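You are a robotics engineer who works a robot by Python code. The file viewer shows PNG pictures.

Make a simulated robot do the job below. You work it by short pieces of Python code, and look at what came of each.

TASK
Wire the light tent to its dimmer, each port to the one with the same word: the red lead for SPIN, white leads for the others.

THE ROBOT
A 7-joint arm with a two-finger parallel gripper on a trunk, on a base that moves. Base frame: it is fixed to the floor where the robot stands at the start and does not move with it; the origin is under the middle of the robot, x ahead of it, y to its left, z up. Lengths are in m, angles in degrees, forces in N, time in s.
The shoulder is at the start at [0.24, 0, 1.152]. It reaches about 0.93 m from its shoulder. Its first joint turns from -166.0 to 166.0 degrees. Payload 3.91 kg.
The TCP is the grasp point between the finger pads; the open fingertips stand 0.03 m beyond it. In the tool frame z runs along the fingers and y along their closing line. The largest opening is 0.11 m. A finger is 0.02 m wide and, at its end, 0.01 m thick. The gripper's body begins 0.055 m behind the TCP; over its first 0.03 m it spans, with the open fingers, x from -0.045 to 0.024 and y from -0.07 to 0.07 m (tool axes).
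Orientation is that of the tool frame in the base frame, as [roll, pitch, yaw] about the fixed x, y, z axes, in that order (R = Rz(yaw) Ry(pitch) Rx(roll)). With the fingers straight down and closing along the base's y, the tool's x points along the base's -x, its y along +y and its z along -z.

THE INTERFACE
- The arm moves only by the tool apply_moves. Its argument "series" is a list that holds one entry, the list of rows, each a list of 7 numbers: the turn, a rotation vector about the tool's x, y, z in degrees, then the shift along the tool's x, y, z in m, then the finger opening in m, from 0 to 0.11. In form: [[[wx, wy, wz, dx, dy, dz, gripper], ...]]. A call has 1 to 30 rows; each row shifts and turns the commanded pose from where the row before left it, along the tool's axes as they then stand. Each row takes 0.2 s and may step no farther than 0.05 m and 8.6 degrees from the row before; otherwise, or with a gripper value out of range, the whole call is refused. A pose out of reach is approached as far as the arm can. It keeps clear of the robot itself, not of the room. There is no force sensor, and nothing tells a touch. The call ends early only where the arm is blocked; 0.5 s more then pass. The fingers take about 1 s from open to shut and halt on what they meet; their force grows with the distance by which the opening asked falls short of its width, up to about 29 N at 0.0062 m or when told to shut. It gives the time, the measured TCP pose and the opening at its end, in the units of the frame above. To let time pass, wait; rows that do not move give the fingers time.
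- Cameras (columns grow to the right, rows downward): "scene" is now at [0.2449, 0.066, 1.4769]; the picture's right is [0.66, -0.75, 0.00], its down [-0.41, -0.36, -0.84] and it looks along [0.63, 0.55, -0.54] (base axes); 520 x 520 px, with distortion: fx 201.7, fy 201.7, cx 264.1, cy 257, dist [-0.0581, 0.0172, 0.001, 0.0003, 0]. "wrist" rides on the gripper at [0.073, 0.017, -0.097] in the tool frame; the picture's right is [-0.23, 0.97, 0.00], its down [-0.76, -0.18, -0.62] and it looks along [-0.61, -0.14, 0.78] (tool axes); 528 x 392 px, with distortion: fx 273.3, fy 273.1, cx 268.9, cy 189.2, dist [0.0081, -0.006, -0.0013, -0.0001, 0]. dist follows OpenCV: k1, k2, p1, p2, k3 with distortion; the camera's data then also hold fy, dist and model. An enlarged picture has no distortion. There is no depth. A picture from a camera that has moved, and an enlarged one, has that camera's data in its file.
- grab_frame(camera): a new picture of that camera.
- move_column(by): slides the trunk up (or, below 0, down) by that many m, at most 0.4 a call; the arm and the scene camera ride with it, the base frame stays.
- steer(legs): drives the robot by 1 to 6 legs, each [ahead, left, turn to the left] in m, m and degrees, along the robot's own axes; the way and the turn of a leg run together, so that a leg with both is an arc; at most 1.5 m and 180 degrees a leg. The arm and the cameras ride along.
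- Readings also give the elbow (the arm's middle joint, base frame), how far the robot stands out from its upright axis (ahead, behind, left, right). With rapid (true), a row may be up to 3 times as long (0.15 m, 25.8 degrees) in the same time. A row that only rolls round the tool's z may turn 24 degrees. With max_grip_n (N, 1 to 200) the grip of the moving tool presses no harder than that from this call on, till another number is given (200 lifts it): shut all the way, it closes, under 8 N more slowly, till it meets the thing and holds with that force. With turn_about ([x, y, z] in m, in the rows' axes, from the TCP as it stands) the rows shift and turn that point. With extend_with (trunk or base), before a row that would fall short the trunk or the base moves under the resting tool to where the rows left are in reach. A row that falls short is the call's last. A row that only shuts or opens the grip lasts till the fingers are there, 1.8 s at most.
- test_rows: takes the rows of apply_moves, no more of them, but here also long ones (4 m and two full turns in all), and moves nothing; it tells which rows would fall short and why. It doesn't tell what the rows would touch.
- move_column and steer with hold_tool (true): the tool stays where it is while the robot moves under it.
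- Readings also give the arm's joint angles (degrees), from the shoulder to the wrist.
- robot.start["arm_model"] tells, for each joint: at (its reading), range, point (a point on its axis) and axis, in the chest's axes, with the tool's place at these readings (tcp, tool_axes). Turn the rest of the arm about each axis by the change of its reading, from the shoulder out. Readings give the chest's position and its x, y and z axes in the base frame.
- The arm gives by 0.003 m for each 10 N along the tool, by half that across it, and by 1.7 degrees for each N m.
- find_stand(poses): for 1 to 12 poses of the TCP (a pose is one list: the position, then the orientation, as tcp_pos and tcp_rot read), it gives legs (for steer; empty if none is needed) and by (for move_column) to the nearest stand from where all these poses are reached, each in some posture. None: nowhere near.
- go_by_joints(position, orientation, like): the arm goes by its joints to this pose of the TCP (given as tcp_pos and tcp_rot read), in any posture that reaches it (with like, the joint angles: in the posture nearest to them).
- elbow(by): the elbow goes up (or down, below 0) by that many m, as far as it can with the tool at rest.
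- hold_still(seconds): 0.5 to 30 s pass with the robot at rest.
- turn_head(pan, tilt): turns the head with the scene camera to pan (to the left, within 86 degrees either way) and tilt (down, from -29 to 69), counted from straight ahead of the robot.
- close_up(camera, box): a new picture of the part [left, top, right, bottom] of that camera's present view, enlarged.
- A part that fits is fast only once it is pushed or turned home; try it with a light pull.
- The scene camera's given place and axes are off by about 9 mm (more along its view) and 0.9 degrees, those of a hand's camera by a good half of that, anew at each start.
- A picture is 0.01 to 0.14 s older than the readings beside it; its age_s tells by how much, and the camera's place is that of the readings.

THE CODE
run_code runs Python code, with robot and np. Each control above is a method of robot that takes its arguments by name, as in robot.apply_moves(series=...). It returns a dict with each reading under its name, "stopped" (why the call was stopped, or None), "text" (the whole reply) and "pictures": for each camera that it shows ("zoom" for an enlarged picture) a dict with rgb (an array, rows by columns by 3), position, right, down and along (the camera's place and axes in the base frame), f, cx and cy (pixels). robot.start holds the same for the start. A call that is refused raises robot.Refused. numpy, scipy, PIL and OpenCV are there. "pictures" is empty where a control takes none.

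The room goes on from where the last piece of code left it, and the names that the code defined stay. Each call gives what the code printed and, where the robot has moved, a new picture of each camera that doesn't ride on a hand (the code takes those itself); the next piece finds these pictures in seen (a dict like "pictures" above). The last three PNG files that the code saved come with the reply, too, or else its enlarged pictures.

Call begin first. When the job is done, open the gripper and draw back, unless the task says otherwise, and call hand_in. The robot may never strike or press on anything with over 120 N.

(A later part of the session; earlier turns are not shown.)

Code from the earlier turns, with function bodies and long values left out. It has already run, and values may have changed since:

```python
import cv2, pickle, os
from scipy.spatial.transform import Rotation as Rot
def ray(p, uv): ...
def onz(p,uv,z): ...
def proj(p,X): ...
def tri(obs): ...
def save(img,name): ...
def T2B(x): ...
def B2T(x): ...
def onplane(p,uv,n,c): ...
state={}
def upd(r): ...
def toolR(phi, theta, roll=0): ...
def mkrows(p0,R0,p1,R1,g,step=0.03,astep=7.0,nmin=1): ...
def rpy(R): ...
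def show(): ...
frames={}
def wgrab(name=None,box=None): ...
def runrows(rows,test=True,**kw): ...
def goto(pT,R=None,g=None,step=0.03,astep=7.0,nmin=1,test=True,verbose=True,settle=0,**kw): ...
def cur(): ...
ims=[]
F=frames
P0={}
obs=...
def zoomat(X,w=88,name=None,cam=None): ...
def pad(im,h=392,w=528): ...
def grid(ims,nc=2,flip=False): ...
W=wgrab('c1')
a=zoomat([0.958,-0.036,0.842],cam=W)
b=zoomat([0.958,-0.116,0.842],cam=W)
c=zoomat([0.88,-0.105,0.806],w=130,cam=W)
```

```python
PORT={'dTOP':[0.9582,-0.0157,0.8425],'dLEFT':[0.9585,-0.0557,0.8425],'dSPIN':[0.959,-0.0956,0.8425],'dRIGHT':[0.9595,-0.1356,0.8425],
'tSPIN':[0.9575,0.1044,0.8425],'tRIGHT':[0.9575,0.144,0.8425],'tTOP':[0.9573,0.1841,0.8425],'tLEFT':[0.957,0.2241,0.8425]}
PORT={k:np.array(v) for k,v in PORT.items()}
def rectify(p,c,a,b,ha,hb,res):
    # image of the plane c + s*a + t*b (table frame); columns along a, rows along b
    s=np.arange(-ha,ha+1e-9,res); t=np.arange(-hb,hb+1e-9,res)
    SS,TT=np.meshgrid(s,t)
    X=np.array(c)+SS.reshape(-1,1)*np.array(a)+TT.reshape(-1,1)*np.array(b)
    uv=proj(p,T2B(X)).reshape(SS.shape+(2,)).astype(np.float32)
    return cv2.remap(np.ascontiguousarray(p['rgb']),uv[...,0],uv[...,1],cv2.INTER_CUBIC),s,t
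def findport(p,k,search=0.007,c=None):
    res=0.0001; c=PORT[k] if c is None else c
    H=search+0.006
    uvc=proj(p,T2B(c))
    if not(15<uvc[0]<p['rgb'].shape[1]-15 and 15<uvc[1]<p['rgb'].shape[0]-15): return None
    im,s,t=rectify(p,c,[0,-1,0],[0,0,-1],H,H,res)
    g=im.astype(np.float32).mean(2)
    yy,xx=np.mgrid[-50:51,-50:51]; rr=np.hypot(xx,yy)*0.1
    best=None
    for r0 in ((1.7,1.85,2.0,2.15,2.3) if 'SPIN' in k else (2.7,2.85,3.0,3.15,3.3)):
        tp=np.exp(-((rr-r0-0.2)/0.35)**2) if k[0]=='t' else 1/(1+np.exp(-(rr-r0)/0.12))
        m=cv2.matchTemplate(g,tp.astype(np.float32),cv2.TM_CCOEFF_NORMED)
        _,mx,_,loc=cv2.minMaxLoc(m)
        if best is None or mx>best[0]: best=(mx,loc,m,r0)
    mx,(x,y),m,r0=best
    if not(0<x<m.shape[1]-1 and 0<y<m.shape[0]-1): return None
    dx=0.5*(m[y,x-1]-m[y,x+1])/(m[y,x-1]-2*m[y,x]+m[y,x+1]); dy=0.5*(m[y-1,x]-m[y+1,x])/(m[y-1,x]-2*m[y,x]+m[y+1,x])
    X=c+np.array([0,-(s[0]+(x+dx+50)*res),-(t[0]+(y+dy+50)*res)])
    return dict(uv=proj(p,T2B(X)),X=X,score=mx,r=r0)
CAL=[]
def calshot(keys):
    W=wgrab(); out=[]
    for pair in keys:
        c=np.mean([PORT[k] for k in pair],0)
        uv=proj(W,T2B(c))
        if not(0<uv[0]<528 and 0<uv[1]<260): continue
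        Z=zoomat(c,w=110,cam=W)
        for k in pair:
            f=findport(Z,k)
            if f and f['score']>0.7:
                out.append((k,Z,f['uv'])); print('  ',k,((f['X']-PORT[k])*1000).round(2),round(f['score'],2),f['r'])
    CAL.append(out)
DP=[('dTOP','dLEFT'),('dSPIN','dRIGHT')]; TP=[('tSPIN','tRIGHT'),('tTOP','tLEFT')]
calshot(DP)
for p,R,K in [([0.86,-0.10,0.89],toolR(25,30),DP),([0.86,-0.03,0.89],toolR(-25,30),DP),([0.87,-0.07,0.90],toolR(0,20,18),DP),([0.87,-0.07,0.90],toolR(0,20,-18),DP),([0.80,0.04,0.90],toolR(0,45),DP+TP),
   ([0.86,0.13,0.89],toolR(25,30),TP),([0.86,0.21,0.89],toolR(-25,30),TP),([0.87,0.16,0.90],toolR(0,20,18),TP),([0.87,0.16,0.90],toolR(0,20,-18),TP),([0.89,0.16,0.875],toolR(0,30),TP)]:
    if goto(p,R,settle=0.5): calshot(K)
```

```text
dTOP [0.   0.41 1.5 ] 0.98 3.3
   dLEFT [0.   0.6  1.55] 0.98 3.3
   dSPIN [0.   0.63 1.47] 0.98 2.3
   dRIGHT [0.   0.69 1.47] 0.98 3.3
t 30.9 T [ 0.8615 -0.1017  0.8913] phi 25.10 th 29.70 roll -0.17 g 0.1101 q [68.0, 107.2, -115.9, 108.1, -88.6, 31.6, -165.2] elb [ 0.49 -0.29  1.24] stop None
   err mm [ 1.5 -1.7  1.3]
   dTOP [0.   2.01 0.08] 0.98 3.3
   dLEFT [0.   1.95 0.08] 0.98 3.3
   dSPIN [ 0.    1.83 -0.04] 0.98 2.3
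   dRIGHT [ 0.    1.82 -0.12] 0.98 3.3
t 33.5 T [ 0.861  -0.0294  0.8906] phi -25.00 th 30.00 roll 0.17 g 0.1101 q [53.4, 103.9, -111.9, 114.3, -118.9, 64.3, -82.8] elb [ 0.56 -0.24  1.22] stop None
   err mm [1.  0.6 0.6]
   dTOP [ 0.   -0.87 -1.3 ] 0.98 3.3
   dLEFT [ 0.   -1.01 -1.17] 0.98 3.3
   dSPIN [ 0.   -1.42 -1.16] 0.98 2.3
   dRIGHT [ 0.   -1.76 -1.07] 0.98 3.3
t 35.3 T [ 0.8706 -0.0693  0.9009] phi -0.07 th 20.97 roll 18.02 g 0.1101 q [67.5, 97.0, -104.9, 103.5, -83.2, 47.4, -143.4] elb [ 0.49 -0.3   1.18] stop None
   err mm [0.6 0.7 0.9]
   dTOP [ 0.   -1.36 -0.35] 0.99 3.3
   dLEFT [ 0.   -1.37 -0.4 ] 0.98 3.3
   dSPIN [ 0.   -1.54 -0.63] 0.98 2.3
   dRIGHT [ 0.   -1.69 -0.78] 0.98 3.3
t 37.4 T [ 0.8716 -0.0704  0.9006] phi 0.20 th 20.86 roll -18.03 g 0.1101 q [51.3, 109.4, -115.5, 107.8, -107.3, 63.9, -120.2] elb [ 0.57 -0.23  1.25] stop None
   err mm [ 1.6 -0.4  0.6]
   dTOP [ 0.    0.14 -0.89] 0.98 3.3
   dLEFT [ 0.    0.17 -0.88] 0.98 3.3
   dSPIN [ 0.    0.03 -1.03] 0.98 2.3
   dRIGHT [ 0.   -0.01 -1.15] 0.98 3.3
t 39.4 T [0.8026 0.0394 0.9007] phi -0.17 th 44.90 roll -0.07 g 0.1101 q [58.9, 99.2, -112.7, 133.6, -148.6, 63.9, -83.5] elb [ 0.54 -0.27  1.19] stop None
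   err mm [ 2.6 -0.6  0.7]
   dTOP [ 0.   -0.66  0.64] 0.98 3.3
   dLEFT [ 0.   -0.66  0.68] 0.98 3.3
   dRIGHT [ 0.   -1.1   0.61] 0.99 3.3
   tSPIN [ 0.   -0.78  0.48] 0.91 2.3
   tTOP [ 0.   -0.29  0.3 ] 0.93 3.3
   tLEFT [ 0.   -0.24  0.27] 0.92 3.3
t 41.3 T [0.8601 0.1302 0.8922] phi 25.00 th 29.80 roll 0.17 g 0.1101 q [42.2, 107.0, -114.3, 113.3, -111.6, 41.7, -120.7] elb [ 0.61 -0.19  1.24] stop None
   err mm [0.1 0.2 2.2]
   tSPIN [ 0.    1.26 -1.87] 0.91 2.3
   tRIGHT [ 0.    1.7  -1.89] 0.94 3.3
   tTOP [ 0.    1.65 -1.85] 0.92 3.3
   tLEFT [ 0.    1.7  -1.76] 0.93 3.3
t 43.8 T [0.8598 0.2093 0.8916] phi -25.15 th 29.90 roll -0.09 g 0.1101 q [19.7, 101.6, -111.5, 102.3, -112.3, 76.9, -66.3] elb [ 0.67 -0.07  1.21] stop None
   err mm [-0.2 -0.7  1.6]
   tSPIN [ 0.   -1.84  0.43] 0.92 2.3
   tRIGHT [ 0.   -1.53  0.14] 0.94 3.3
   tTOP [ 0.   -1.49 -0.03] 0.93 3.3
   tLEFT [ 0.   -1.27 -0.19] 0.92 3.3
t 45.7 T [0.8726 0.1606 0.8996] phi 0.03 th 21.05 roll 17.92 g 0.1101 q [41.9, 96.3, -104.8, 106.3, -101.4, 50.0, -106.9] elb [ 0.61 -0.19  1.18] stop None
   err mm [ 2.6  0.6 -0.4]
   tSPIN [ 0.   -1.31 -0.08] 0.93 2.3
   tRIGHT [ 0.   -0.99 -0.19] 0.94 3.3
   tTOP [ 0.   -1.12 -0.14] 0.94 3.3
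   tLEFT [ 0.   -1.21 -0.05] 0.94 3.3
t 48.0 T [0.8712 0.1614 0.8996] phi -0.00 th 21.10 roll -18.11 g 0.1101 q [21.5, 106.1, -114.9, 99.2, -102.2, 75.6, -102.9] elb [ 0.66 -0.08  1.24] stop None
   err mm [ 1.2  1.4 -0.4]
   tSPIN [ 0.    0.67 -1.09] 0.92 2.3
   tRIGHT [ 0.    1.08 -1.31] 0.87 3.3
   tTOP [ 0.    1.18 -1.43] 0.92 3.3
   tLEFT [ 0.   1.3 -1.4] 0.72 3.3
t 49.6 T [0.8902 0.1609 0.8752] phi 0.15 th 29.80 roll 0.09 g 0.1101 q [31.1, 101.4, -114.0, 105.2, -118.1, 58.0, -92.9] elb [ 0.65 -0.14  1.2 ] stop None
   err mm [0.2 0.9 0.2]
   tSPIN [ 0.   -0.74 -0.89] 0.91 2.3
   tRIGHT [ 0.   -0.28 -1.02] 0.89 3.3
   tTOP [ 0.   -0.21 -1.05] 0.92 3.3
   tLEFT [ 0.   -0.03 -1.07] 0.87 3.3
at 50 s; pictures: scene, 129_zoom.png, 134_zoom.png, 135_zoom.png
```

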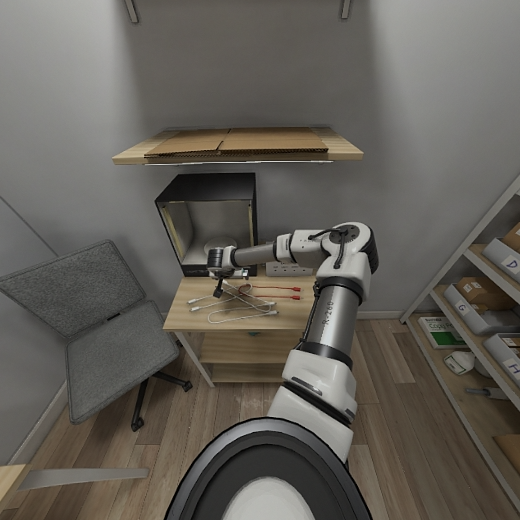

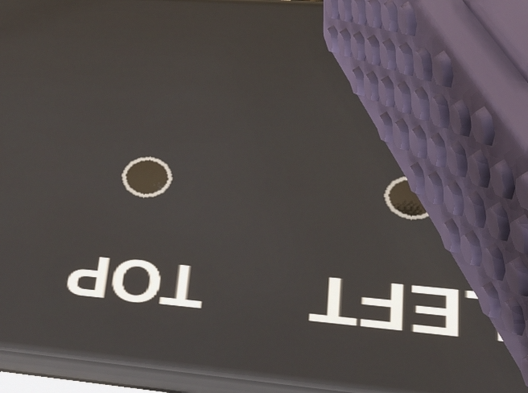

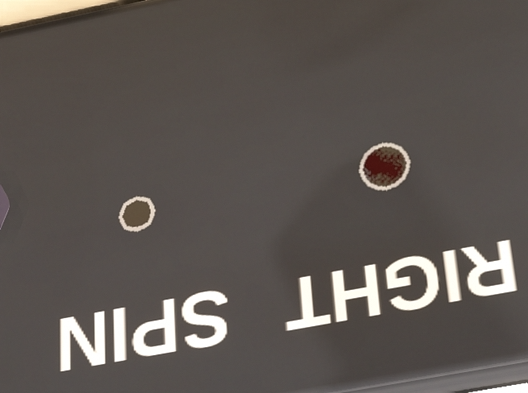

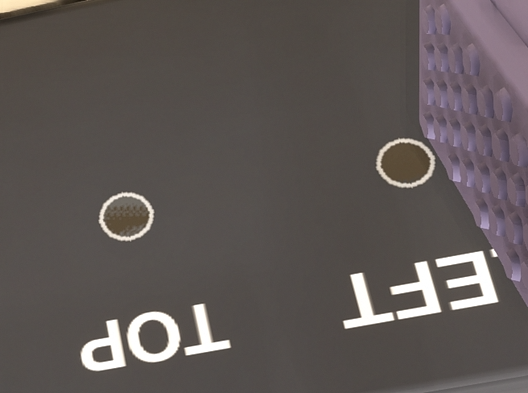

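```python
from scipy.optimize import least_squares
def corr(p,h,n=None):
    # h: mount correction in tool frame (rotvec rad, shift m); n: pose noise in base frame about the TCP
    q=dict(p); tR=p['tR']
    dR=Rot.from_rotvec(tR@h[:3]).as_matrix()
    pos=p['position']+tR@h[3:6]
    if n is not None:
        nR=Rot.from_rotvec(n[:3]).as_matrix(); pos=p['tp']+nR@(pos-p['tp'])+n[3:]; dR=nR@dR
    q['position']=pos
    for k in('right','down','along'): q[k]=dR@p[k]
    return q
IDX={'dTOP':0,'dLEFT':1,'dSPIN':2,'dRIGHT':3,'tLEFT':0,'tTOP':1,'tRIGHT':2,'tSPIN':3}
def portpos(x,k):
    a=x[6:11] if k[0]=='d' else x[11:16]
    return a[:3]+IDX[k]*a[4]*np.array([np.sin(a[3]),-np.cos(a[3]),0])
def resid(x,sp=0.0005,sr=np.radians(0.1)):
    out=[]
    for i,sh in enumerate(CAL):
        n=x[16+6*i:22+6*i]
        for k,Z,uv in sh:
            if k=='tLEFT' and i==9: continue
            out+=list((proj(corr(Z,x[:6],n),T2B(portpos(x,k)))-uv)/0.5)
        out+=list(n[:3]/sr)+list(n[3:]/sp)
    out+=list(x[:3]/np.radians(0.6))+list(x[3:6]/0.005)
    return np.array(out)
x0=np.r_[np.zeros(6),PORT['dTOP'],0,0.04,PORT['tLEFT'],0,0.04,np.zeros(6*len(CAL))]
sol=least_squares(resid,x0,x_scale=0.001)
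x=sol.x; C=np.linalg.inv(sol.jac.T@sol.jac); sd=np.sqrt(np.diag(C))
print('cost',sol.cost,len(sol.fun)-len(x))
print('rot deg',np.degrees(x[:3]),np.degrees(sd[:3])); print('shift mm',x[3:6]*1000,sd[3:6]*1000)
print(x[6:11],np.degrees(x[9]),sd[6:11]); print(x[11:16],np.degrees(x[14]),sd[11:16])
N=x[16:].reshape(-1,6); print(np.c_[np.degrees(N[:,:3]),B2T(N[:,3:])*1000].round(2))
```

```text
cost 20.912464252026254 80
rot deg [-0.0568  0.3401 -0.0131] [0.0927 0.1265 0.151 ]
shift mm [ 2.5343 -0.0936  0.0581] [0.781  0.8255 0.7465]
[ 0.9551 -0.0155  0.84    0.0081  0.0399] 0.4657964893754087 [0.0008 0.0006 0.0008 0.0033 0.0001]
[0.9539 0.2242 0.8397 0.006  0.04  ] 0.3449445363690555 [0.0007 0.0006 0.0008 0.0033 0.0001]
[[-0.03  0.09 -0.03 -0.93 -0.41 -0.99]
 [ 0.03  0.03 -0.06 -0.06 -0.41 -0.24]
 [ 0.01 -0.05 -0.02  0.37 -0.49  0.59]
 [-0.01  0.    0.07  0.41  0.77 -0.41]
 [-0.05 -0.04  0.07  0.16  0.53  0.22]
 [ 0.    0.    0.02 -0.28  0.36  0.12]
 [ 0.04 -0.07  0.   -0.25 -0.42  1.32]
 [ 0.04  0.04 -0.01  0.01 -0.04 -0.47]
 [-0.02  0.03  0.04 -0.24  0.4  -0.49]
 [ 0.01 -0.03 -0.02  0.57 -0.52  0.09]
 [ 0.01 -0.01 -0.    0.23  0.23  0.26]]
at 50 s; pictures: none, as the robot has not moved
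```

```python
HE=x[:6].copy()
PB={k:T2B(portpos(x,k)) for k in IDX}
psi=np.radians(17.4); RT=Rot.from_euler('z',psi).as_matrix()
PORT={k:B2T(v) for k,v in PB.items()}
for k,v in PORT.items(): print(k,v)
def wgrab(name=None,box=None):
    if box is None: p=robot.grab_frame(camera='wrist')['pictures']['wrist']
    else: p=robot.close_up(camera='wrist',box=[int(b) for b in box])['pictures']['zoom']
    p=dict(p); p['tp']=state['p'].copy(); p['tR']=state['R'].copy()
    p=corr(p,HE)
    if name: frames[name]=p
    return p
def ortho(p,z=0.803,u=(0.66,0.98),v=(-0.25,0.42),res=0.0005):
    im,s,t=rectify(p,[(u[0]+u[1])/2,(v[0]+v[1])/2,z],[0,-1,0],[-1,0,0],(v[1]-v[0])/2,(u[1]-u[0])/2,res)
    return im
def gridlines(im,u=(0.66,0.98),v=(-0.25,0.42),res=0.0005,d=0.05):
    im=im.copy()
    for uu in np.arange(np.ceil(u[0]/d)*d,u[1],d):
        y=int(round((u[1]-uu)/res)); cv2.line(im,(0,y),(12,y),(0,0,255),1); cv2.putText(im,'%.2f'%uu,(14,y+4),0,0.4,(0,0,255),1)
        for vv in np.arange(np.ceil(v[0]/d)*d,v[1],d):
            xx=int(round((v[1]-vv)/res)); cv2.drawMarker(im,(xx,y),(0,0,255),cv2.MARKER_CROSS,5,1)
    for vv in np.arange(np.ceil(v[0]/d)*d,v[1],d):
        xx=int(round((v[1]-vv)/res)); cv2.putText(im,'%.2f'%vv,(xx-14,im.shape[0]-4),0,0.4,(0,0,255),1)
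    return im
goto([0.80,0.2,0.97],toolR(0,0))
ims=[]
for i,v in enumerate((0.25,0.09,-0.07)):
    goto([0.76,v,0.98],toolR(0,-12),settle=0.5)
    W=wgrab('o%d'%i); Z=wgrab('oz%d'%i,[140,30,420,238]); ims+= [W['rgb'],Z['rgb']]
save(grid(ims,flip=True),'w.png')
```

```text
dTOP [ 0.955  -0.0222  0.84  ]
dLEFT [ 0.955  -0.0621  0.84  ]
dSPIN [ 0.9551 -0.1021  0.84  ]
dRIGHT [ 0.9551 -0.142   0.84  ]
tLEFT [0.9555 0.2176 0.8397]
tTOP [0.9554 0.1775 0.8397]
tRIGHT [0.9554 0.1375 0.8397]
tSPIN [0.9554 0.0975 0.8397]
t 51.0 T [0.8016 0.2007 0.9701] phi 0.20 th 0.00 roll 0.20 g 0.1101 q [28.5, 106.4, -100.1, 101.3, -75.4, 77.1, -110.7] elb [ 0.64 -0.12  1.25] stop None
   err mm [1.6 0.7 0.1]
t 52.4 T [0.76   0.2504 0.9785] phi 0.22 th -12.00 roll -0.10 g 0.1101 q [21.4, 103.9, -98.6, 96.3, -65.4, 84.1, -109.2] elb [ 0.66 -0.08  1.23] stop None
   err mm [-0.   0.4 -1.5]
t 55.3 T [0.7602 0.0925 0.9804] phi 0.24 th -12.00 roll -0.20 g 0.1101 q [44.0, 104.7, -96.4, 106.9, -67.1, 86.0, -120.7] elb [ 0.6  -0.2   1.24] stop None
   err mm [0.2 2.5 0.4]
t 57.6 T [ 0.758  -0.0711  0.9816] phi 0.24 th -12.00 roll -0.20 g 0.1101 q [63.4, 105.0, -96.3, 106.9, -69.4, 89.0, -139.6] elb [ 0.51 -0.28  1.24] stop None
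   err mm [-2.  -1.1  1.6]
at 58 s; pictures: scene, w.png
```

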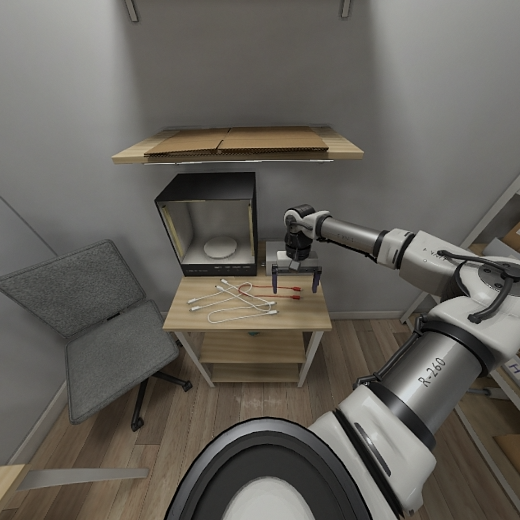

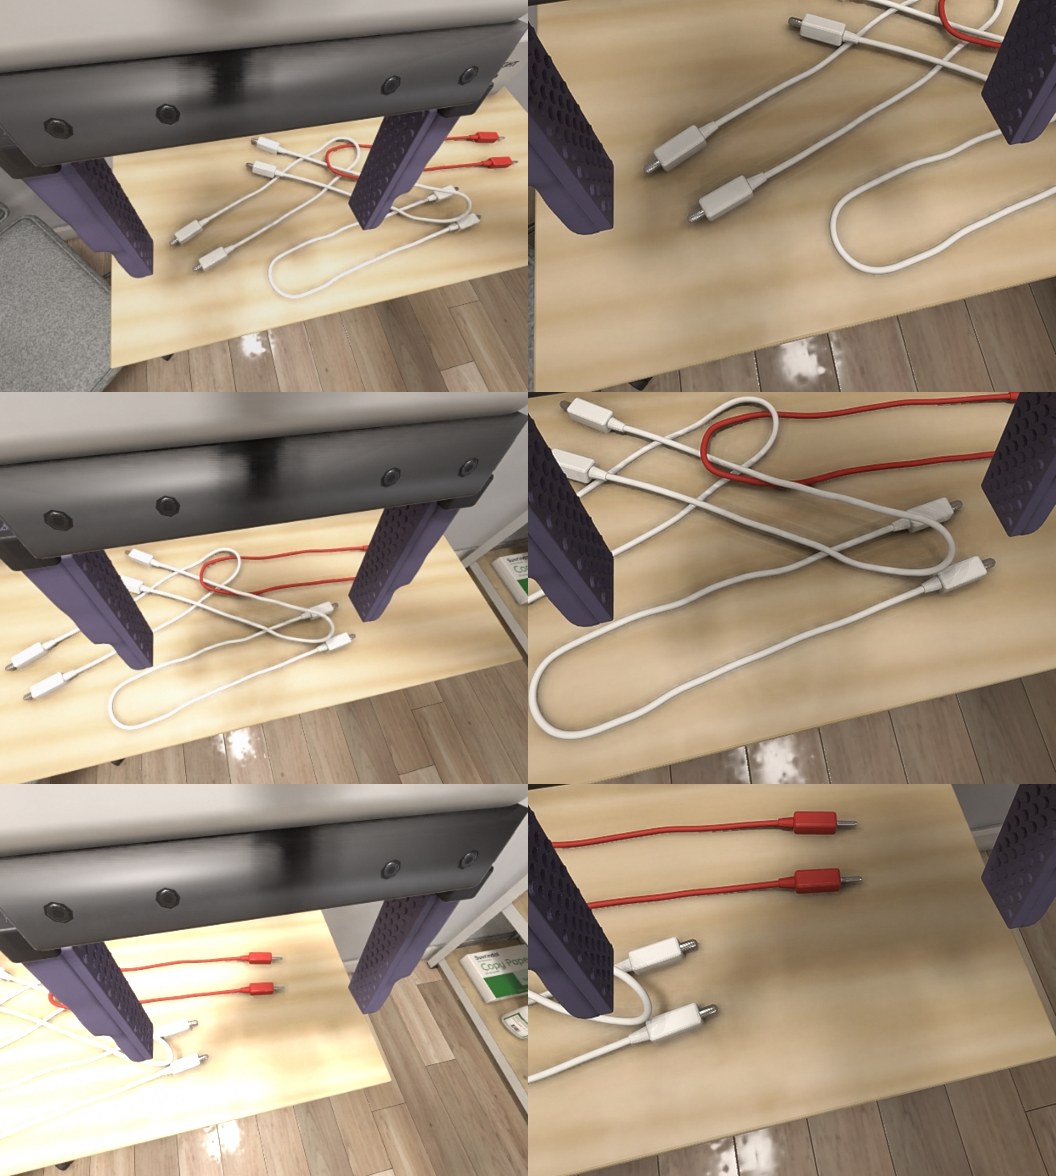

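```python
o1=ortho(frames['oz1']); o0=ortho(frames['oz0']); o2=ortho(frames['oz2'])
m=o1.copy()
for o in (o0,o2):
    e=m.sum(2)==0; m[e]=o[e]
save(gridlines(m),'ow.png')
goto([0.72,-0.2,1.02],toolR(0,0),settle=0.5)
SC=np.zeros(6)
def scorr(p,h=None):
    h=SC if h is None else h
    q=dict(p); A=np.c_[p['right'],p['down'],p['along']]
    dR=Rot.from_rotvec(A@h[:3]).as_matrix(); q['position']=p['position']+A@h[3:]
    for k in('right','down','along'): q[k]=dR@p[k]
    return q
def szoom(X,w=88,raw=False):
    S=robot.grab_frame(camera='scene')['pictures']['scene']
    c=proj(scorr(S),T2B(X)); l=int(round(c[0]-w/2)); t=int(round(c[1]-w/2))
    p=robot.close_up(camera='scene',box=[l,t,l+w,t+w])['pictures']['zoom']
    return p if raw else scorr(p)
sa=szoom([0.83,0.22,0.8],96,True); sb=szoom([0.83,-0.06,0.8],96,True)
save(np.hstack([sa['rgb'],sb['rgb']]),'s.png')
for k in PORT:
    f=findport(sa if k[0]=='t' else sb,k,search=0.018)
    print(k,f)
```

```text
t 59.5 T [ 0.7216 -0.2017  1.0198] phi 0.10 th -0.40 roll -0.10 g 0.1101 q [85.9, 106.6, -89.6, 112.2, -74.4, 84.5, -154.9] elb [ 0.38 -0.32  1.25] stop None
   err mm [ 1.6 -1.7 -0.2]
dTOP {'uv': array([217.0898, 101.2255]), 'X': array([ 0.955 , -0.0316,  0.8379]), 'score': 0.9743779897689819, 'r': 3.3}
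dLEFT {'uv': array([267.7405, 100.8245]), 'X': array([ 0.955 , -0.0724,  0.8382]), 'score': 0.9736663699150085, 'r': 3.3}
dSPIN {'uv': array([318.4989, 100.457 ]), 'X': array([ 0.9551, -0.1131,  0.8385]), 'score': 0.9715412259101868, 'r': 2.3}
dRIGHT {'uv': array([369.2544, 100.0376]), 'X': array([ 0.9551, -0.1539,  0.8389]), 'score': 0.9730640053749084, 'r': 3.3}
tLEFT {'uv': array([295.3371, 103.3915]), 'X': array([0.9555, 0.2126, 0.835 ]), 'score': 0.7630024552345276, 'r': 3.3}
tTOP {'uv': array([345.2883, 103.0365]), 'X': array([0.9554, 0.1719, 0.8354]), 'score': 0.804435133934021, 'r': 3.3}
tRIGHT {'uv': array([395.2771, 102.64  ]), 'X': array([0.9554, 0.1312, 0.8358]), 'score': 0.7736207842826843, 'r': 3.3}
tSPIN {'uv': array([445.261, 102.141]), 'X': array([0.9554, 0.0906, 0.8364]), 'score': 0.7869177460670471, 'r': 2.3}
at 59 s; pictures: scene, ow.png, s.png
```

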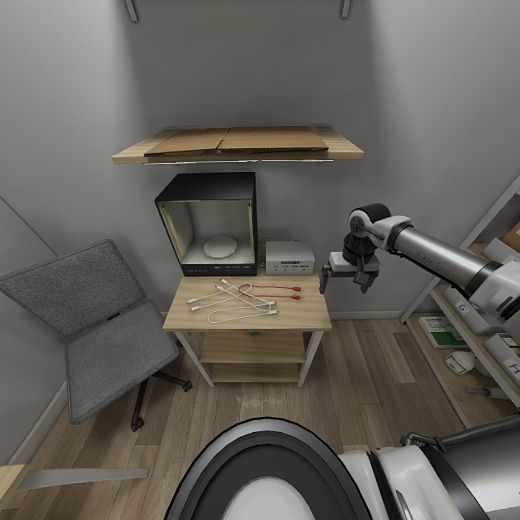

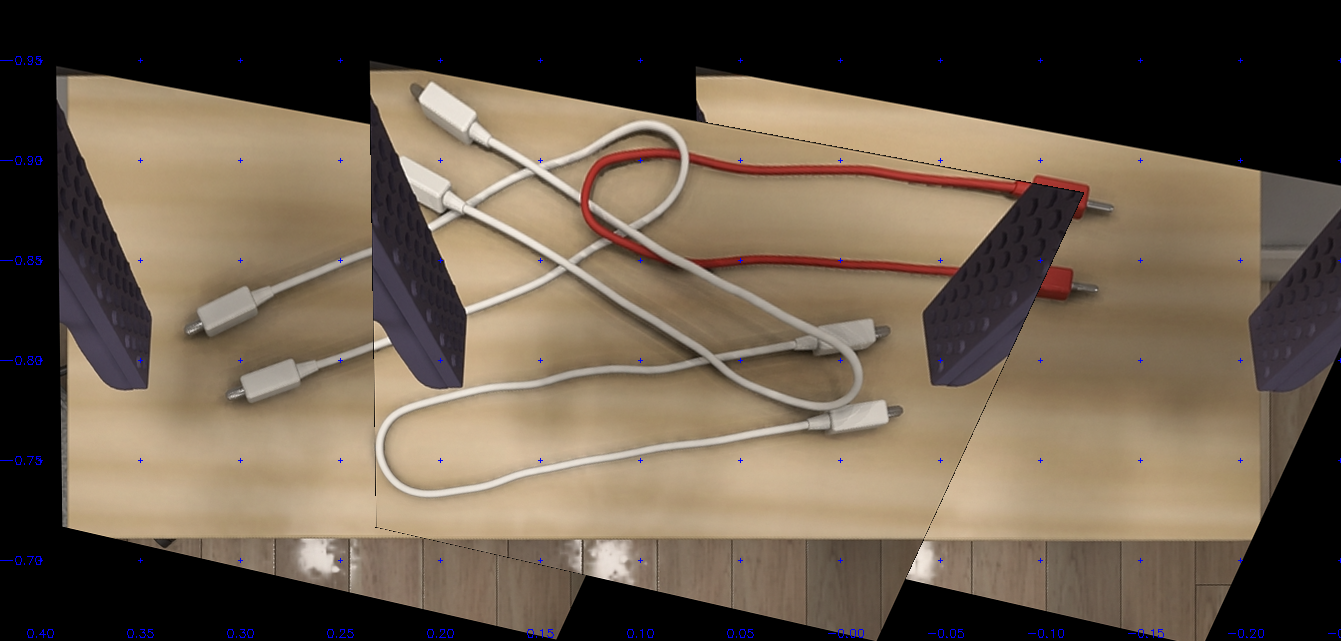

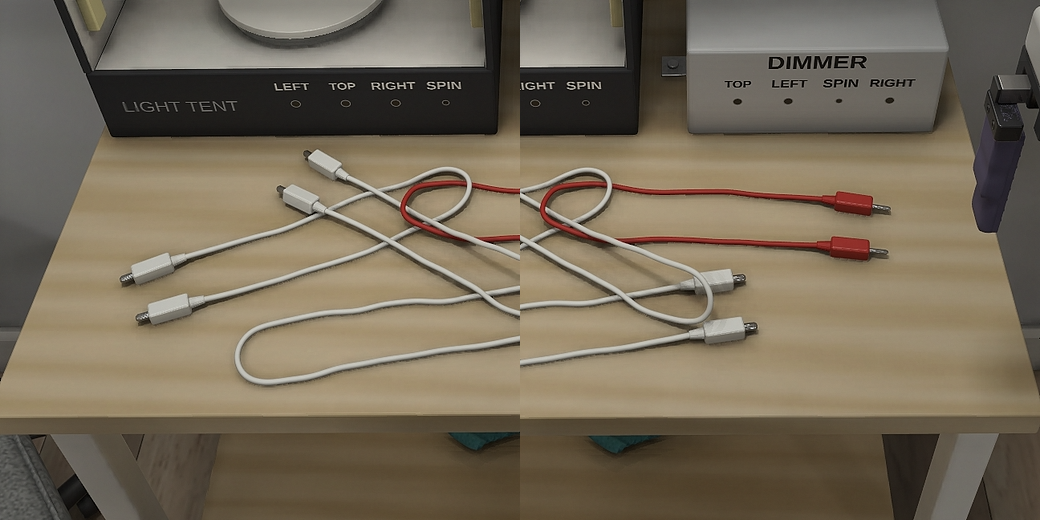

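```python
cor=[]
for k in PORT:
    p=sa if k[0]=='t' else sb
    f=findport(p,k,search=0.018); cor.append((p,PORT[k],f['uv']))
for c,wf,sp in [([0.825,0.305],'oz0',sa),([0.79,0.285],'oz0',sa),([0.745,0.215],'oz0',sa),([0.882,-0.11],'oz2',sb),([0.839,-0.105],'oz2',sb),([0.772,-0.012],'oz2',sb),([0.745,0.205],'oz1',sa)]:
    z=0.806 if c[0]>0.75 else 0.802
    X=np.array([c[0],c[1],z])
    t,_,_=rectify(frames[wf],X,[0,-1,0],[-1,0,0],0.022,0.014,0.0005)
    im,s,tt=rectify(sp,X,[0,-1,0],[-1,0,0],0.042,0.034,0.0005)
    m=cv2.matchTemplate(im[...,2].astype(np.float32),t[...,2].astype(np.float32),cv2.TM_CCOEFF_NORMED) if c[1]>-0.05 else cv2.matchTemplate(im[...,1].astype(np.float32),t[...,1].astype(np.float32),cv2.TM_CCOEFF_NORMED)
    _,mx,_,loc=cv2.minMaxLoc(m); d=np.array([-(loc[1]-40)*0.0005,-(loc[0]-40)*0.0005,0]); print(c,mx,d)
    cor.append((sp,X,proj(sp,T2B(X+d))))
def rs(h): return np.r_[np.concatenate([proj(scorr(p,h),T2B(X))-uv for p,X,uv in cor]),h[:3]/np.radians(1),h[3:]/0.01]
s_=least_squares(rs,np.zeros(6),x_scale=0.001); SC=s_.x; print(np.degrees(SC[:3]),SC[3:],s_.fun.round(1))
nU=RT[:,0]
A=scorr(sa); Bq=scorr(sb)
print('tent base top',B2T(onplane(A,[[90,72],[484,69]],nU,0.9555)),'bottom',B2T(onplane(A,[[112,135],[497,133]],nU,0.9555)))
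print('dimmer top',B2T(onplane(Bq,[[167,52],[428,50]],nU,0.955)),'bottom',B2T(onplane(Bq,[[169,132],[413,130]],nU,0.955)))
def smap(name='map.png',z=0.804):
    a=szoom([0.83,0.235,0.8],96); b=szoom([0.83,-0.055,0.8],96)
    oa=ortho(a,z); ob=ortho(b,z); m=oa.copy(); m[:,660:]=ob[:,660:]
    save(gridlines(m),name); return a,b
a,b=smap()
```

```text
[0.825, 0.305] 0.8458299040794373 [-0.0065 -0.0065  0.    ]
[0.79, 0.285] 0.8076579570770264 [-0.006 -0.006  0.   ]
[0.745, 0.215] 0.9183894395828247 [-0.0075 -0.007   0.    ]
[0.882, -0.11] 0.8982436060905457 [-0.0025 -0.0105  0.    ]
[0.839, -0.105] 0.884423017501831 [-0.003 -0.01   0.   ]
[0.772, -0.012] 0.81287682056427 [-0.004  -0.0095  0.    ]
[0.745, 0.205] 0.9092573523521423 [-0.0065 -0.007   0.    ]
[ 0.1665 -0.3775  0.4381] [-0.0024  0.0015  0.013 ] [-0.2 -0.  -0.4 -0.1 -0.6 -0.2 -0.7 -0.2  0.  -0.1  0.1 -0.1  0.2 -0.1
  0.3  0.  -0.2  0.   0.3  0.7  0.1 -1.3  0.4  0.1  1.   0.2 -0.2  0.9
 -0.1 -0.   0.2 -0.4  0.4 -0.2  0.2  1.3]
tent base top [[0.9555 0.3715 0.8762]
 [0.9555 0.0652 0.8758]] bottom [[0.9555 0.3742 0.8044]
 [0.9555 0.0577 0.803 ]]
dimmer top [[ 0.955   0.017   0.8935]
 [ 0.955  -0.1805  0.8932]] bottom [[ 0.955   0.0157  0.8048]
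 [ 0.955  -0.1823  0.8048]]
at 59 s; pictures: map.png
```

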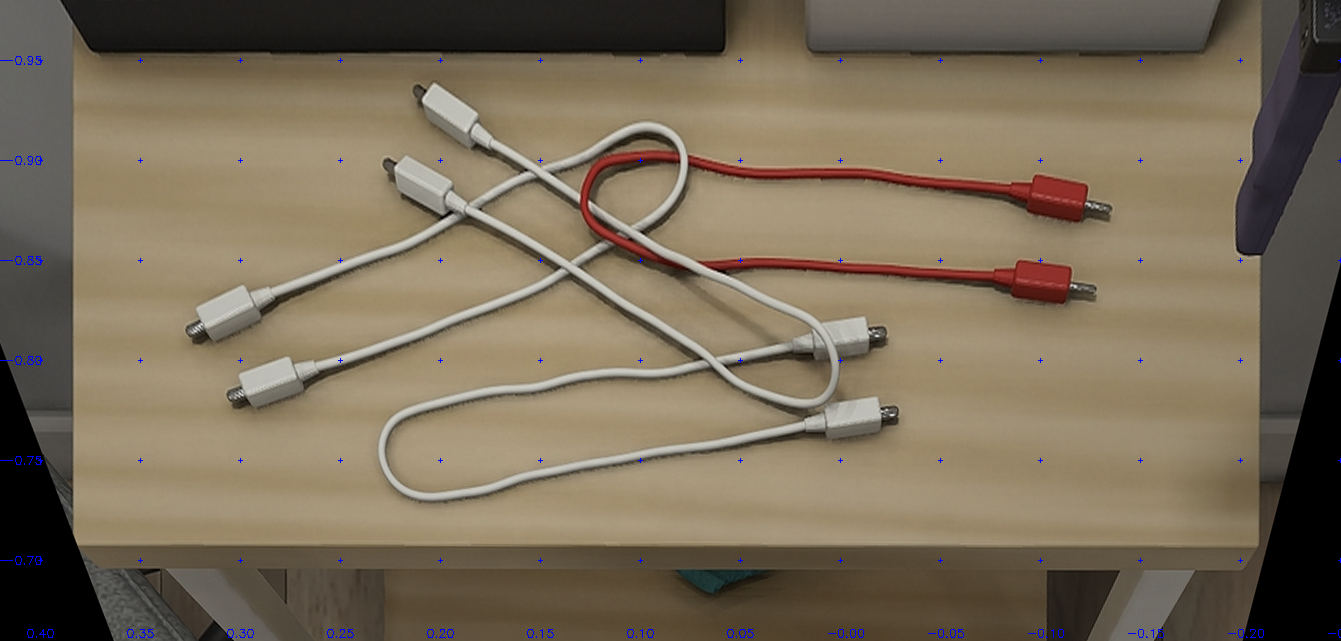

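```python
cR2=np.array([0.838,-0.103,0.807]); cC2=np.array([0.770,-0.008,0.807])
ims=[]
for n,(p,R,c) in {'r_a':([0.838,-0.10,0.875],toolR(0,-20),cR2),'r_b':([0.83,-0.10,0.865],toolR(0,35),cR2),'w_b':([0.765,-0.008,0.868],toolR(0,35),cC2),'w_a':([0.770,-0.008,0.875],toolR(0,-20),cC2)}.items():
    if n=='r_a': goto([0.80,-0.12,0.93],toolR(0,-10))
    if n=='w_b': goto([0.80,-0.05,0.89],toolR(0,35))
    goto(p,R,settle=0.5)
    Z=zoomat(c,w=120,name=n); ims.append(Z['rgb'])
save(grid(ims),'w.png')
```

```text
t 60.9 T [ 0.8004 -0.1196  0.9326] phi 0.20 th -10.30 roll 0.00 g 0.1101 q [62.2, 99.9, -101.0, 96.9, -75.8, 86.8, -148.3] elb [ 0.52 -0.28  1.2 ] stop None
   err mm [0.4 0.4 2.6]
t 62.5 T [ 0.8391 -0.1015  0.8758] phi 0.00 th -19.90 roll -0.00 g 0.1101 q [49.2, 93.4, -106.3, 78.7, -74.1, 92.6, -153.1] elb [ 0.59 -0.23  1.16] stop None
   err mm [ 1.1 -1.5  0.8]
t 64.9 T [ 0.8299 -0.1015  0.8661] phi -0.06 th 34.90 roll -0.08 g 0.1101 q [75.2, 90.8, -108.8, 120.1, -130.6, 52.2, -119.0] elb [ 0.45 -0.32  1.14] stop None
   err mm [-0.1 -1.5  1.1]
t 66.0 T [ 0.7982 -0.0506  0.8914] phi -0.03 th 35.00 roll -0.33 g 0.1101 q [73.7, 91.9, -106.4, 129.2, -132.8, 59.9, -110.7] elb [ 0.46 -0.32  1.15] stop None
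   err mm [-1.8 -0.6  1.4]
t 67.4 T [ 0.7608 -0.0074  0.8672] phi -0.17 th 34.80 roll -0.25 g 0.1101 q [71.3, 86.8, -110.4, 135.0, -141.7, 66.7, -103.2] elb [ 0.47 -0.31  1.12] stop None
   err mm [-4.2  0.6 -0.8]
t 69.9 T [ 0.7703 -0.0083  0.8767] phi -0.03 th -19.90 roll 0.09 g 0.1101 q [51.0, 91.9, -103.8, 98.6, -75.6, 89.9, -134.6] elb [ 0.58 -0.24  1.16] stop None
   err mm [ 0.3 -0.3  1.7]
at 70 s; pictures: scene, w.png
```

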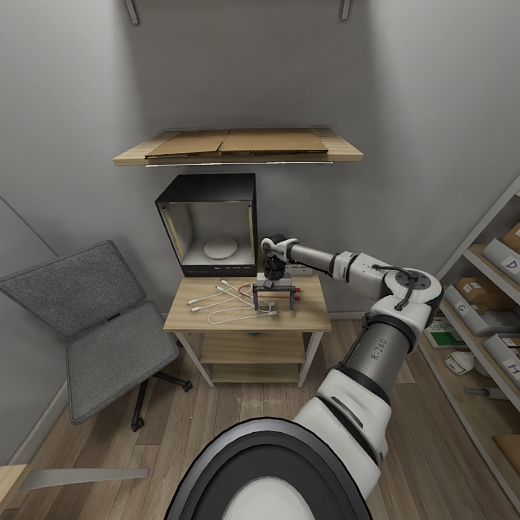

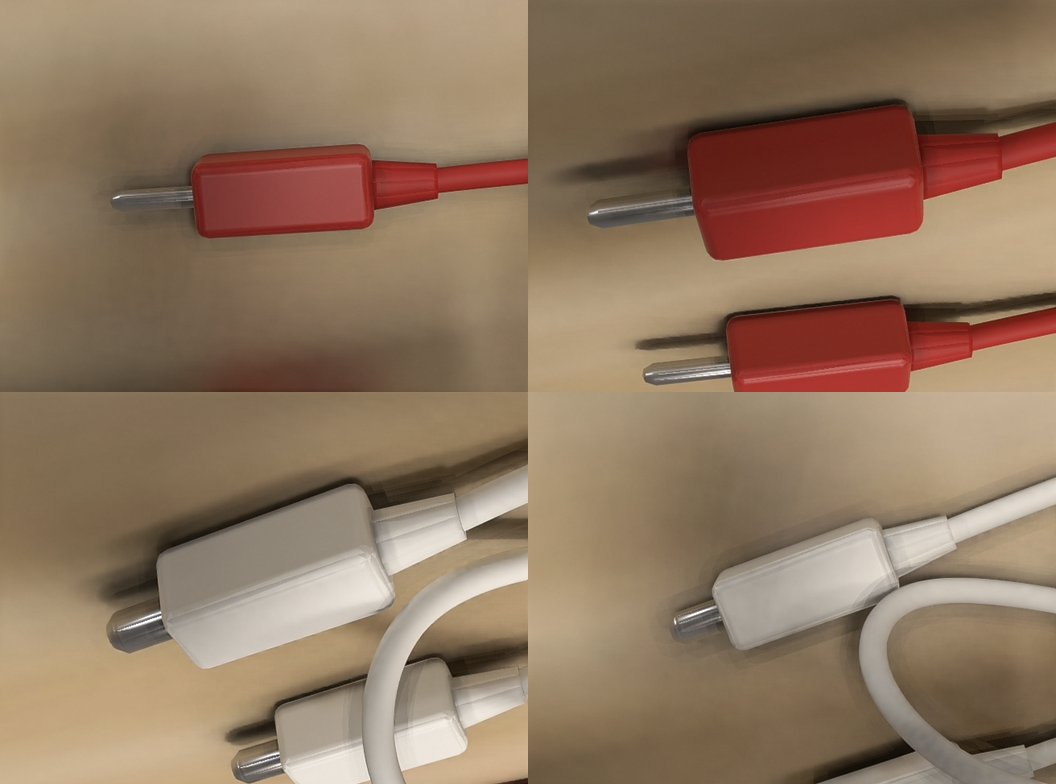

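```python
from scipy.ndimage import map_coordinates, gaussian_filter
def fib(n):
    i=np.arange(n)+0.5; ph=np.arccos(1-2*i/n); th=np.pi*(1+5**0.5)*i
    return np.c_[np.cos(th)*np.sin(ph),np.sin(th)*np.sin(ph),np.cos(ph)]
SPH=fib(400); ANG=np.linspace(0,2*np.pi,32,endpoint=False)
def circ(x,r): return np.c_[np.full(32,x),r*np.cos(ANG),r*np.sin(ANG)]
def parts(d):
    L,Wd,Hh,r,rp,lp,ch,r1,r2,lb=d
    body=np.sign(SPH)*np.array([L/2-r,Wd/2-r,Hh/2-r])+r*SPH
    pin=np.vstack([circ(L/2,rp),circ(L/2+lp-ch*1.3,rp),circ(L/2+lp,rp-ch)])
    boot=np.vstack([circ(-L/2,r1),circ(-L/2-lb,r2)])
    return [body,pin,boot]
def plugR(a): # yaw, pitch(up +), roll in degrees, table frame
    return Rot.from_euler('ZYX',[a[0],-a[1],a[2]],degrees=True).as_matrix()
def projparts(p,pose,d):
    R=plugR(pose[3:6]); return [proj(p,T2B(P@R.T+pose[:3])) for P in parts(d)]
def contour(p,pose,d,sp=5):
    U=projparts(p,pose,d); hulls=[cv2.convexHull(u.astype(np.float32),returnPoints=False).ravel() for u in U]
    out=[]
    for k,(u,h) in enumerate(zip(U,hulls)):
        cen=u[h].mean(0); acc=0
        for i,j in zip(h,np.roll(h,-1)):
            e=u[j]-u[i]; l=np.linalg.norm(e)
            if l<1e-6: continue
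            n=np.array([e[1],-e[0]])/l
            if n@(u[i]-cen)<0: n=-n
            while acc<l:
                t=acc/l; q=u[i]+t*e; acc+=sp
                if any(cv2.pointPolygonTest(U[m][hulls[m]].astype(np.float32),(float(q[0]),float(q[1])),True)>-3 for m in range(3) if m!=k): continue
                out.append((k,i,j,t,n,q))
            acc-=l
    return out
def edges(p,con,rng,mask=None):
    if '_sm' not in p:
        im=p['rgb'].astype(np.float32)+8
        s=im.sum(2,keepdims=True)
        ft=np.concatenate([np.log(s)*0.25,im/s*3.0],2)
        p['_sm']=gaussian_filter(ft,(1.0,1.0,0))
    sm=p['_sm']; s=np.arange(-rng-1,rng+1.01,0.5); out=[]
    for c in con:
        k,i,j,t,n,q=c
        if not(3<q[0]<sm.shape[1]-4 and 3<q[1]<sm.shape[0]-4): continue
        if mask is not None and mask[int(q[1]),int(q[0])]: continue
        P=q+s[:,None]*n
        pr=np.stack([map_coordinates(sm[...,ch],[P[:,1],P[:,0]],order=1,mode='nearest') for ch in range(4)],1)
        g=np.linalg.norm(pr[4:]-pr[:-4],axis=1); ss=s[2:-2]
        b=np.argmax(g*np.exp(-0.5*(ss/rng)**2))
        if g[b]<0.03: continue
        lo=max(0,b-2); hi=min(len(g),b+3); w=g[lo:hi]**4
        out.append((k,i,j,t,n,q+n*(ss[lo:hi]@w/w.sum())))
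    return out
def fitplug(views,pose,d,free,freed=(),rngs=(16,10,6,4,3),masks=None,prior=None,useparts=(0,1,2)):
    pose=np.array(pose,float); d=np.array(d,float); free=list(free); freed=list(freed); pose0=pose.copy()
    for rng in rngs:
        E=[[e for e in edges(p,contour(p,pose,d),rng,None if masks is None else masks[ii]) if e[0] in useparts] for ii,p in enumerate(views)]
        def un(x):
            a=pose.copy(); b=d.copy(); a[free]=x[:len(free)]; b[freed]=x[len(free):]; return a,b
        def f(x):
            a,b=un(x); o=[]
            for p,EE in zip(views,E):
                U=projparts(p,a,b)
                o+=[n@(U[k][i]*(1-t)+U[k][j]*t-q) for k,i,j,t,n,q in EE]
            if prior is not None: o+=list((a-pose0)/np.array(prior))
            return np.array(o)
        xs=np.r_[np.array([.001,.001,.001,2,2,2])[free],np.full(len(freed),0.001)]
        s=least_squares(f,np.r_[pose[free],d[freed]],x_scale=xs,loss='cauchy',f_scale=max(0.7,rng/5))
        pose,d=un(s.x)
    return pose,d,np.median(np.abs(s.fun)),len(s.fun)
def overlay(p,pose,d,col=(0,255,0),im=None):
    im=np.ascontiguousarray(p['rgb']).copy() if im is None else im
    for c in contour(p,pose,d,6): cv2.circle(im,(int(round(c[5][0])),int(round(c[5][1]))),1,col,-1)
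    return im
F=frames
for nm,a,b in [('red tip',('r_a',(111,202)),('r_b',(588-528,214))),('red boot',('r_a',(437,180)),('r_b',(1001-528,156))),('w tip',('w_a',(672-528,628-392)),('w_b',(108,636-392))),('w boot',('w_a',(952-528,532-392)),('w_b',(461,515-392)))]:
    X,e=tri([(F[a[0]],a[1]),(F[b[0]],b[1])]); print(nm,B2T(X),e)
```

```text
red tip [ 0.8341 -0.1279  0.8055] [array([-0.6,  0. ]), array([ 1. , -0.1])]
red boot [ 0.8408 -0.0767  0.8059] [array([-2.1,  0.4]), array([ 2.8, -0.5])]
w tip [ 0.7727 -0.0289  0.8065] [array([-2.5,  0. ]), array([ 3.1, -0.8])]
w boot [0.7666 0.0178 0.8057] [array([-2.2,  0.4]), array([ 3. , -0.7])]
at 70 s; pictures: none, as the robot has not moved
```

```python
DR=np.array([0.027,0.012,0.012,0.0015,0.00175,0.013,0.0007,0.004,0.0028,0.010])
DW=np.array([0.027,0.012,0.012,0.0015,0.003,0.008,0.001,0.004,0.0028,0.010])
ims=[]
for vs,pose,d in [(('r_a','r_b'),[0.8376,-0.1008,0.8058,-97.5,0,0],DR),(('w_a','w_b'),[0.770,-0.0064,0.806,-82.5,0,0],DW)]:
    # first each view's own shift (pose noise), then the shape
    V=[]
    for n in vs:
        p=F[n]; ps,_,e,c=fitplug([p],pose,d,[0,1,3]); print(n,ps,e,c); 
        q=dict(p); q['position']=p['position']-T2B(ps[:3]-np.array(pose[:3])); V.append(q)
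    ps,dd,e,c=fitplug(V,pose,d,[0,1,2,3,4],[0,1,2,3,4,5,6,7,8,9],rngs=(10,6,4,3,3))
    print(ps,(dd*1000).round(2),e,c)
    ims+=[overlay(p,ps,dd) for p in V]
save(grid(ims),'w.png')
```

```text
r_a [  0.8377  -0.1003   0.8058 -97.6106   0.       0.    ] 0.631413329049197 148
r_b [  0.8377  -0.1009   0.8058 -97.8699   0.       0.    ] 0.6880028397809719 187
[  0.8376  -0.1007   0.8059 -97.5774   0.4227   0.    ] [27.37 11.85 11.4   1.74  1.44 14.29  1.68  3.83  2.64 10.11] 0.29438347096769757 350
w_a [  0.7701  -0.006    0.806  -81.3282   0.       0.    ] 0.4518546351706174 120
w_b [  0.7702  -0.0065   0.806  -80.5883   0.       0.    ] 1.28382115752258 164
[  0.77    -0.0063   0.8058 -81.5697   0.2085   0.    ] [27.92 12.   12.15  2.2   2.67  8.91  1.09  3.92  2.72  9.98] 0.09336388375919372 307
at 70 s; pictures: w.png
```

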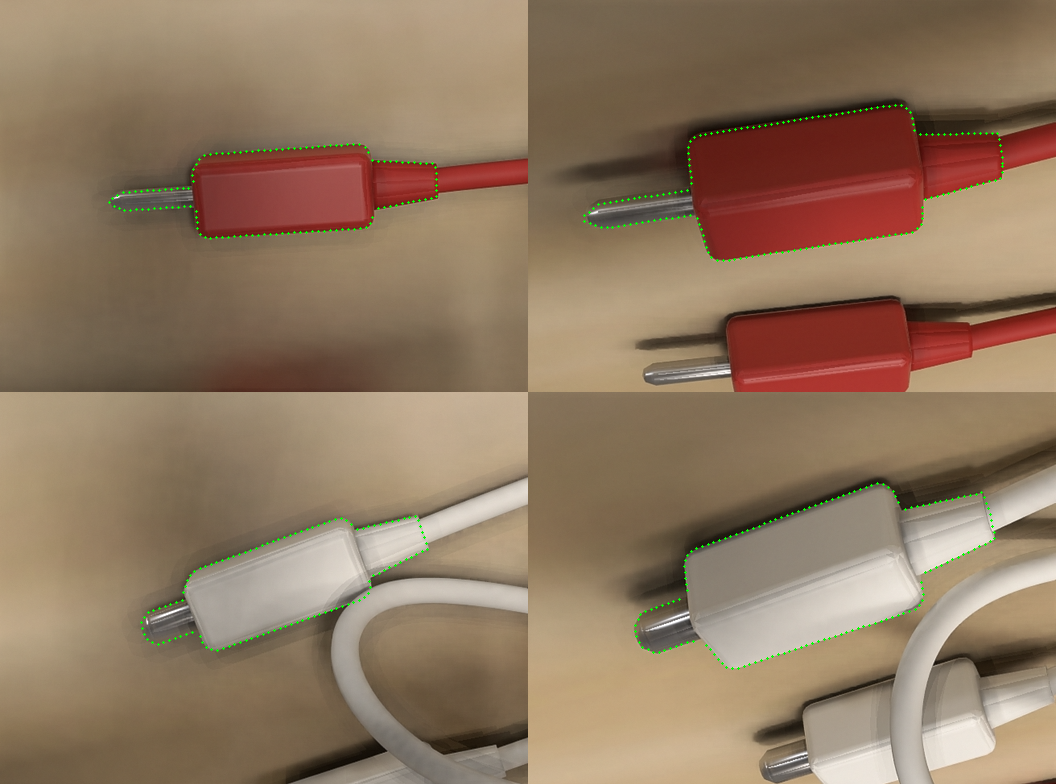

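```python
DR=np.array([0.028,0.012,0.012,0.0021,0.00175,0.0135,0.0008,0.0039,0.0027,0.010])
DW=np.array([0.028,0.012,0.012,0.0021,0.00272,0.009,0.0011,0.0039,0.0027,0.010])
def toolview(axis,off=0.0,w=88):
    R=RT.T@state['R']; c=B2T(state['p'])+R@np.array([0,0,-0.04])
    p=szoom(c,w)
    a=R[:,axis]; o=R[:,1-axis]
    im,s,t=rectify(p,c+o*off,a,R[:,2],0.10,0.09,0.0004)
    im=im.copy()
    for xx in np.arange(-0.1,0.101,0.01):
        for zz in np.arange(-0.12,0.05,0.01):
            cv2.drawMarker(im,(int(round((xx+0.1)/0.0004)),int(round((zz+0.04+0.09)/0.0004))),(255,255,0) if abs(xx)<1e-6 or abs(zz)<1e-6 else (0,255,255),cv2.MARKER_CROSS,3,1)
    return im
goto([0.72,0.0,1.0],toolR(0,0),g=0.03)
goto([0.66,0.0,1.15],toolR(0,-20),g=0.03,settle=0.5)
i1=toolview(1,w=110)
goto([0.68,0.0,1.12],toolR(-90,0),g=0.03,settle=0.5)
i2=toolview(0,off=0.02,w=110)
save(np.hstack([i1,i2]),'g.png')
```

```text
t 71.4 T [ 0.7199 -0.0008  1.0036] phi 0.00 th -0.20 roll -0.30 g 0.0299 q [65.3, 103.1, -87.5, 124.1, -77.7, 85.0, -121.7] elb [ 0.5  -0.29  1.23] stop None
   err mm [-0.1 -0.8  3.6]
t 74.0 T [ 0.6597 -0.0021  1.1529] phi 0.03 th -19.80 roll -0.09 g 0.0299 q [65.7, 112.1, -72.9, 114.6, -46.3, 106.7, -123.6] elb [ 0.49 -0.27  1.3 ] stop None
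   err mm [-0.3 -2.1  2.9]
t 78.5 T [0.6808 0.0014 1.1212] phi -89.80 th -0.10 roll 0.20 g 0.0299 q [71.0, 110.9, -70.8, 124.8, -62.1, 92.8, -32.3] elb [ 0.46 -0.29  1.29] stop None
   err mm [0.8 1.4 1.2]
at 79 s; pictures: scene, g.png
```

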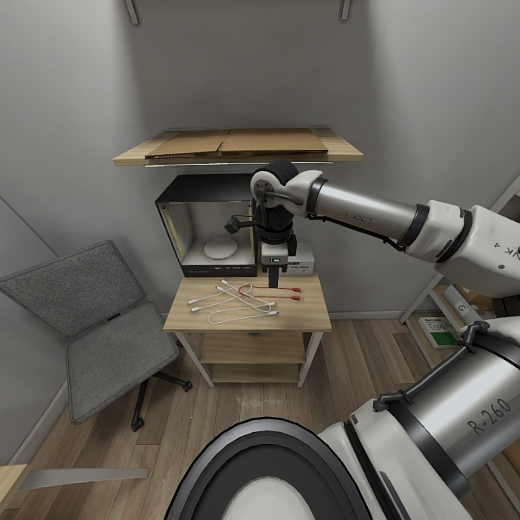

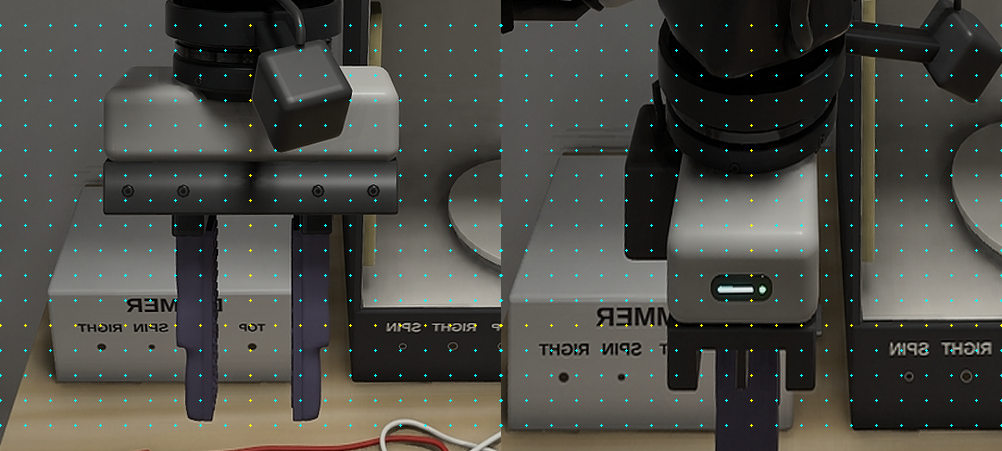

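```python
ZT=0.800
def fdir(phi): return np.array([np.cos(np.radians(phi)),np.sin(np.radians(phi)),0.])
def grasp_pose(pose,th=25,lift=0.0015,front=0.010):
    t=np.radians(th)
    ax=front-(0.01*np.cos(t)+0.03*np.sin(t)); dz=0.01*abs(np.sin(t))+0.03*np.cos(t)
    p=np.array([pose[0],pose[1],ZT+lift+dz])+ax*fdir(pose[3])
    return p,toolR(pose[3],th)
def servo(pT,R=None,n=2,tol=0.0007,step=0.015,verbose=True,**kw):
    # go to pT, then trim the aim by the measured error
    pT=np.array(pT,float)
    ok=goto(pT+state.get('trim',np.zeros(3)),R,step=step,settle=0.5,verbose=False,**kw)
    for i in range(n):
        e=pT-B2T(state['p'])
        if not ok or np.abs(e).max()<tol or np.linalg.norm(e)>0.006: break
        ok=goto(cur()+0.8*e,R,settle=0.5,verbose=False)
    if verbose: show(); print('   to target mm',((pT-B2T(state['p']))*1000).round(1))
    return ok
def fingermask(p,grow=0.001):
    g=state['g']/2; m=np.zeros(p['rgb'].shape[:2],np.uint8)
    for sg in(-1,1):
        for (z0,z1,th) in((-0.045,0.004,0.017),(0.0,0.030,0.012)):
            P=np.array([[xx,sg*yy,zz] for xx in(-0.01-grow,0.01+grow) for yy in(g-grow,g+th) for zz in(z0,z1+grow)])
            uv=proj(p,p['tp']+P@p['tR'].T)
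            cv2.fillConvexPoly(m,cv2.convexHull(np.round(uv).astype(np.int32)),1)
    return m
def lookplug(pose,d,free=(0,1,3),w=130,rngs=(24,14,8,5,3),name='lp'):
    Z=zoomat(pose[:3],w=w,name=name); m=fingermask(Z)
    ps,_,e,c=fitplug([Z],pose,d,free,rngs=rngs,masks=[m])
    print('plug',ps,'res %.2f n %d'%(e,c))
    im=overlay(Z,ps,d); cs,_=cv2.findContours(m,cv2.RETR_EXTERNAL,cv2.CHAIN_APPROX_SIMPLE); cv2.drawContours(im,cs,-1,(0,255,255),1)
    return ps,im
B2=np.array([0.887,0.209,0.806,57,0,0])
goto([0.76,0.10,1.0],toolR(0,15),g=0.026)
p,R=grasp_pose(B2,th=20)
goto(p+[-0.0,0,0.045],R,settle=0.5)
B2,im=lookplug(B2,DW)
save(grid([wgrab()['rgb'],im],flip=True),'w.png')
```

```text
t 81.5 T [0.7604 0.0999 1.0005] phi 0.10 th 14.80 roll -0.00 g 0.0258 q [51.1, 100.1, -87.8, 125.1, -94.7, 82.0, -104.9] elb [ 0.57 -0.24  1.22] stop None
   err mm [ 0.4 -0.1  0.5]
NOT MOVED: would fall short: row 9 (row 9: joint 7 at its end (1 is at the shoulder); short by 0.004 m and 1.0 degrees; another posture of the arm reaches the last pose; with extend_with the robot looks for a place from which the rows are in reach)
t 82.0 T [0.7601 0.0997 1.0009] phi -0.07 th 14.80 roll 0.10 g 0.0258 q [51.2, 100.2, -87.7, 125.1, -94.7, 81.9, -104.7] elb [ 0.57 -0.24  1.22] stop None
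   err mm [ 0.1 -0.3  0.9]
plug [ 0.8844  0.2064  0.806  60.9614  0.      0.    ] res 0.82 n 63
at 82 s; pictures: scene, w.png
```

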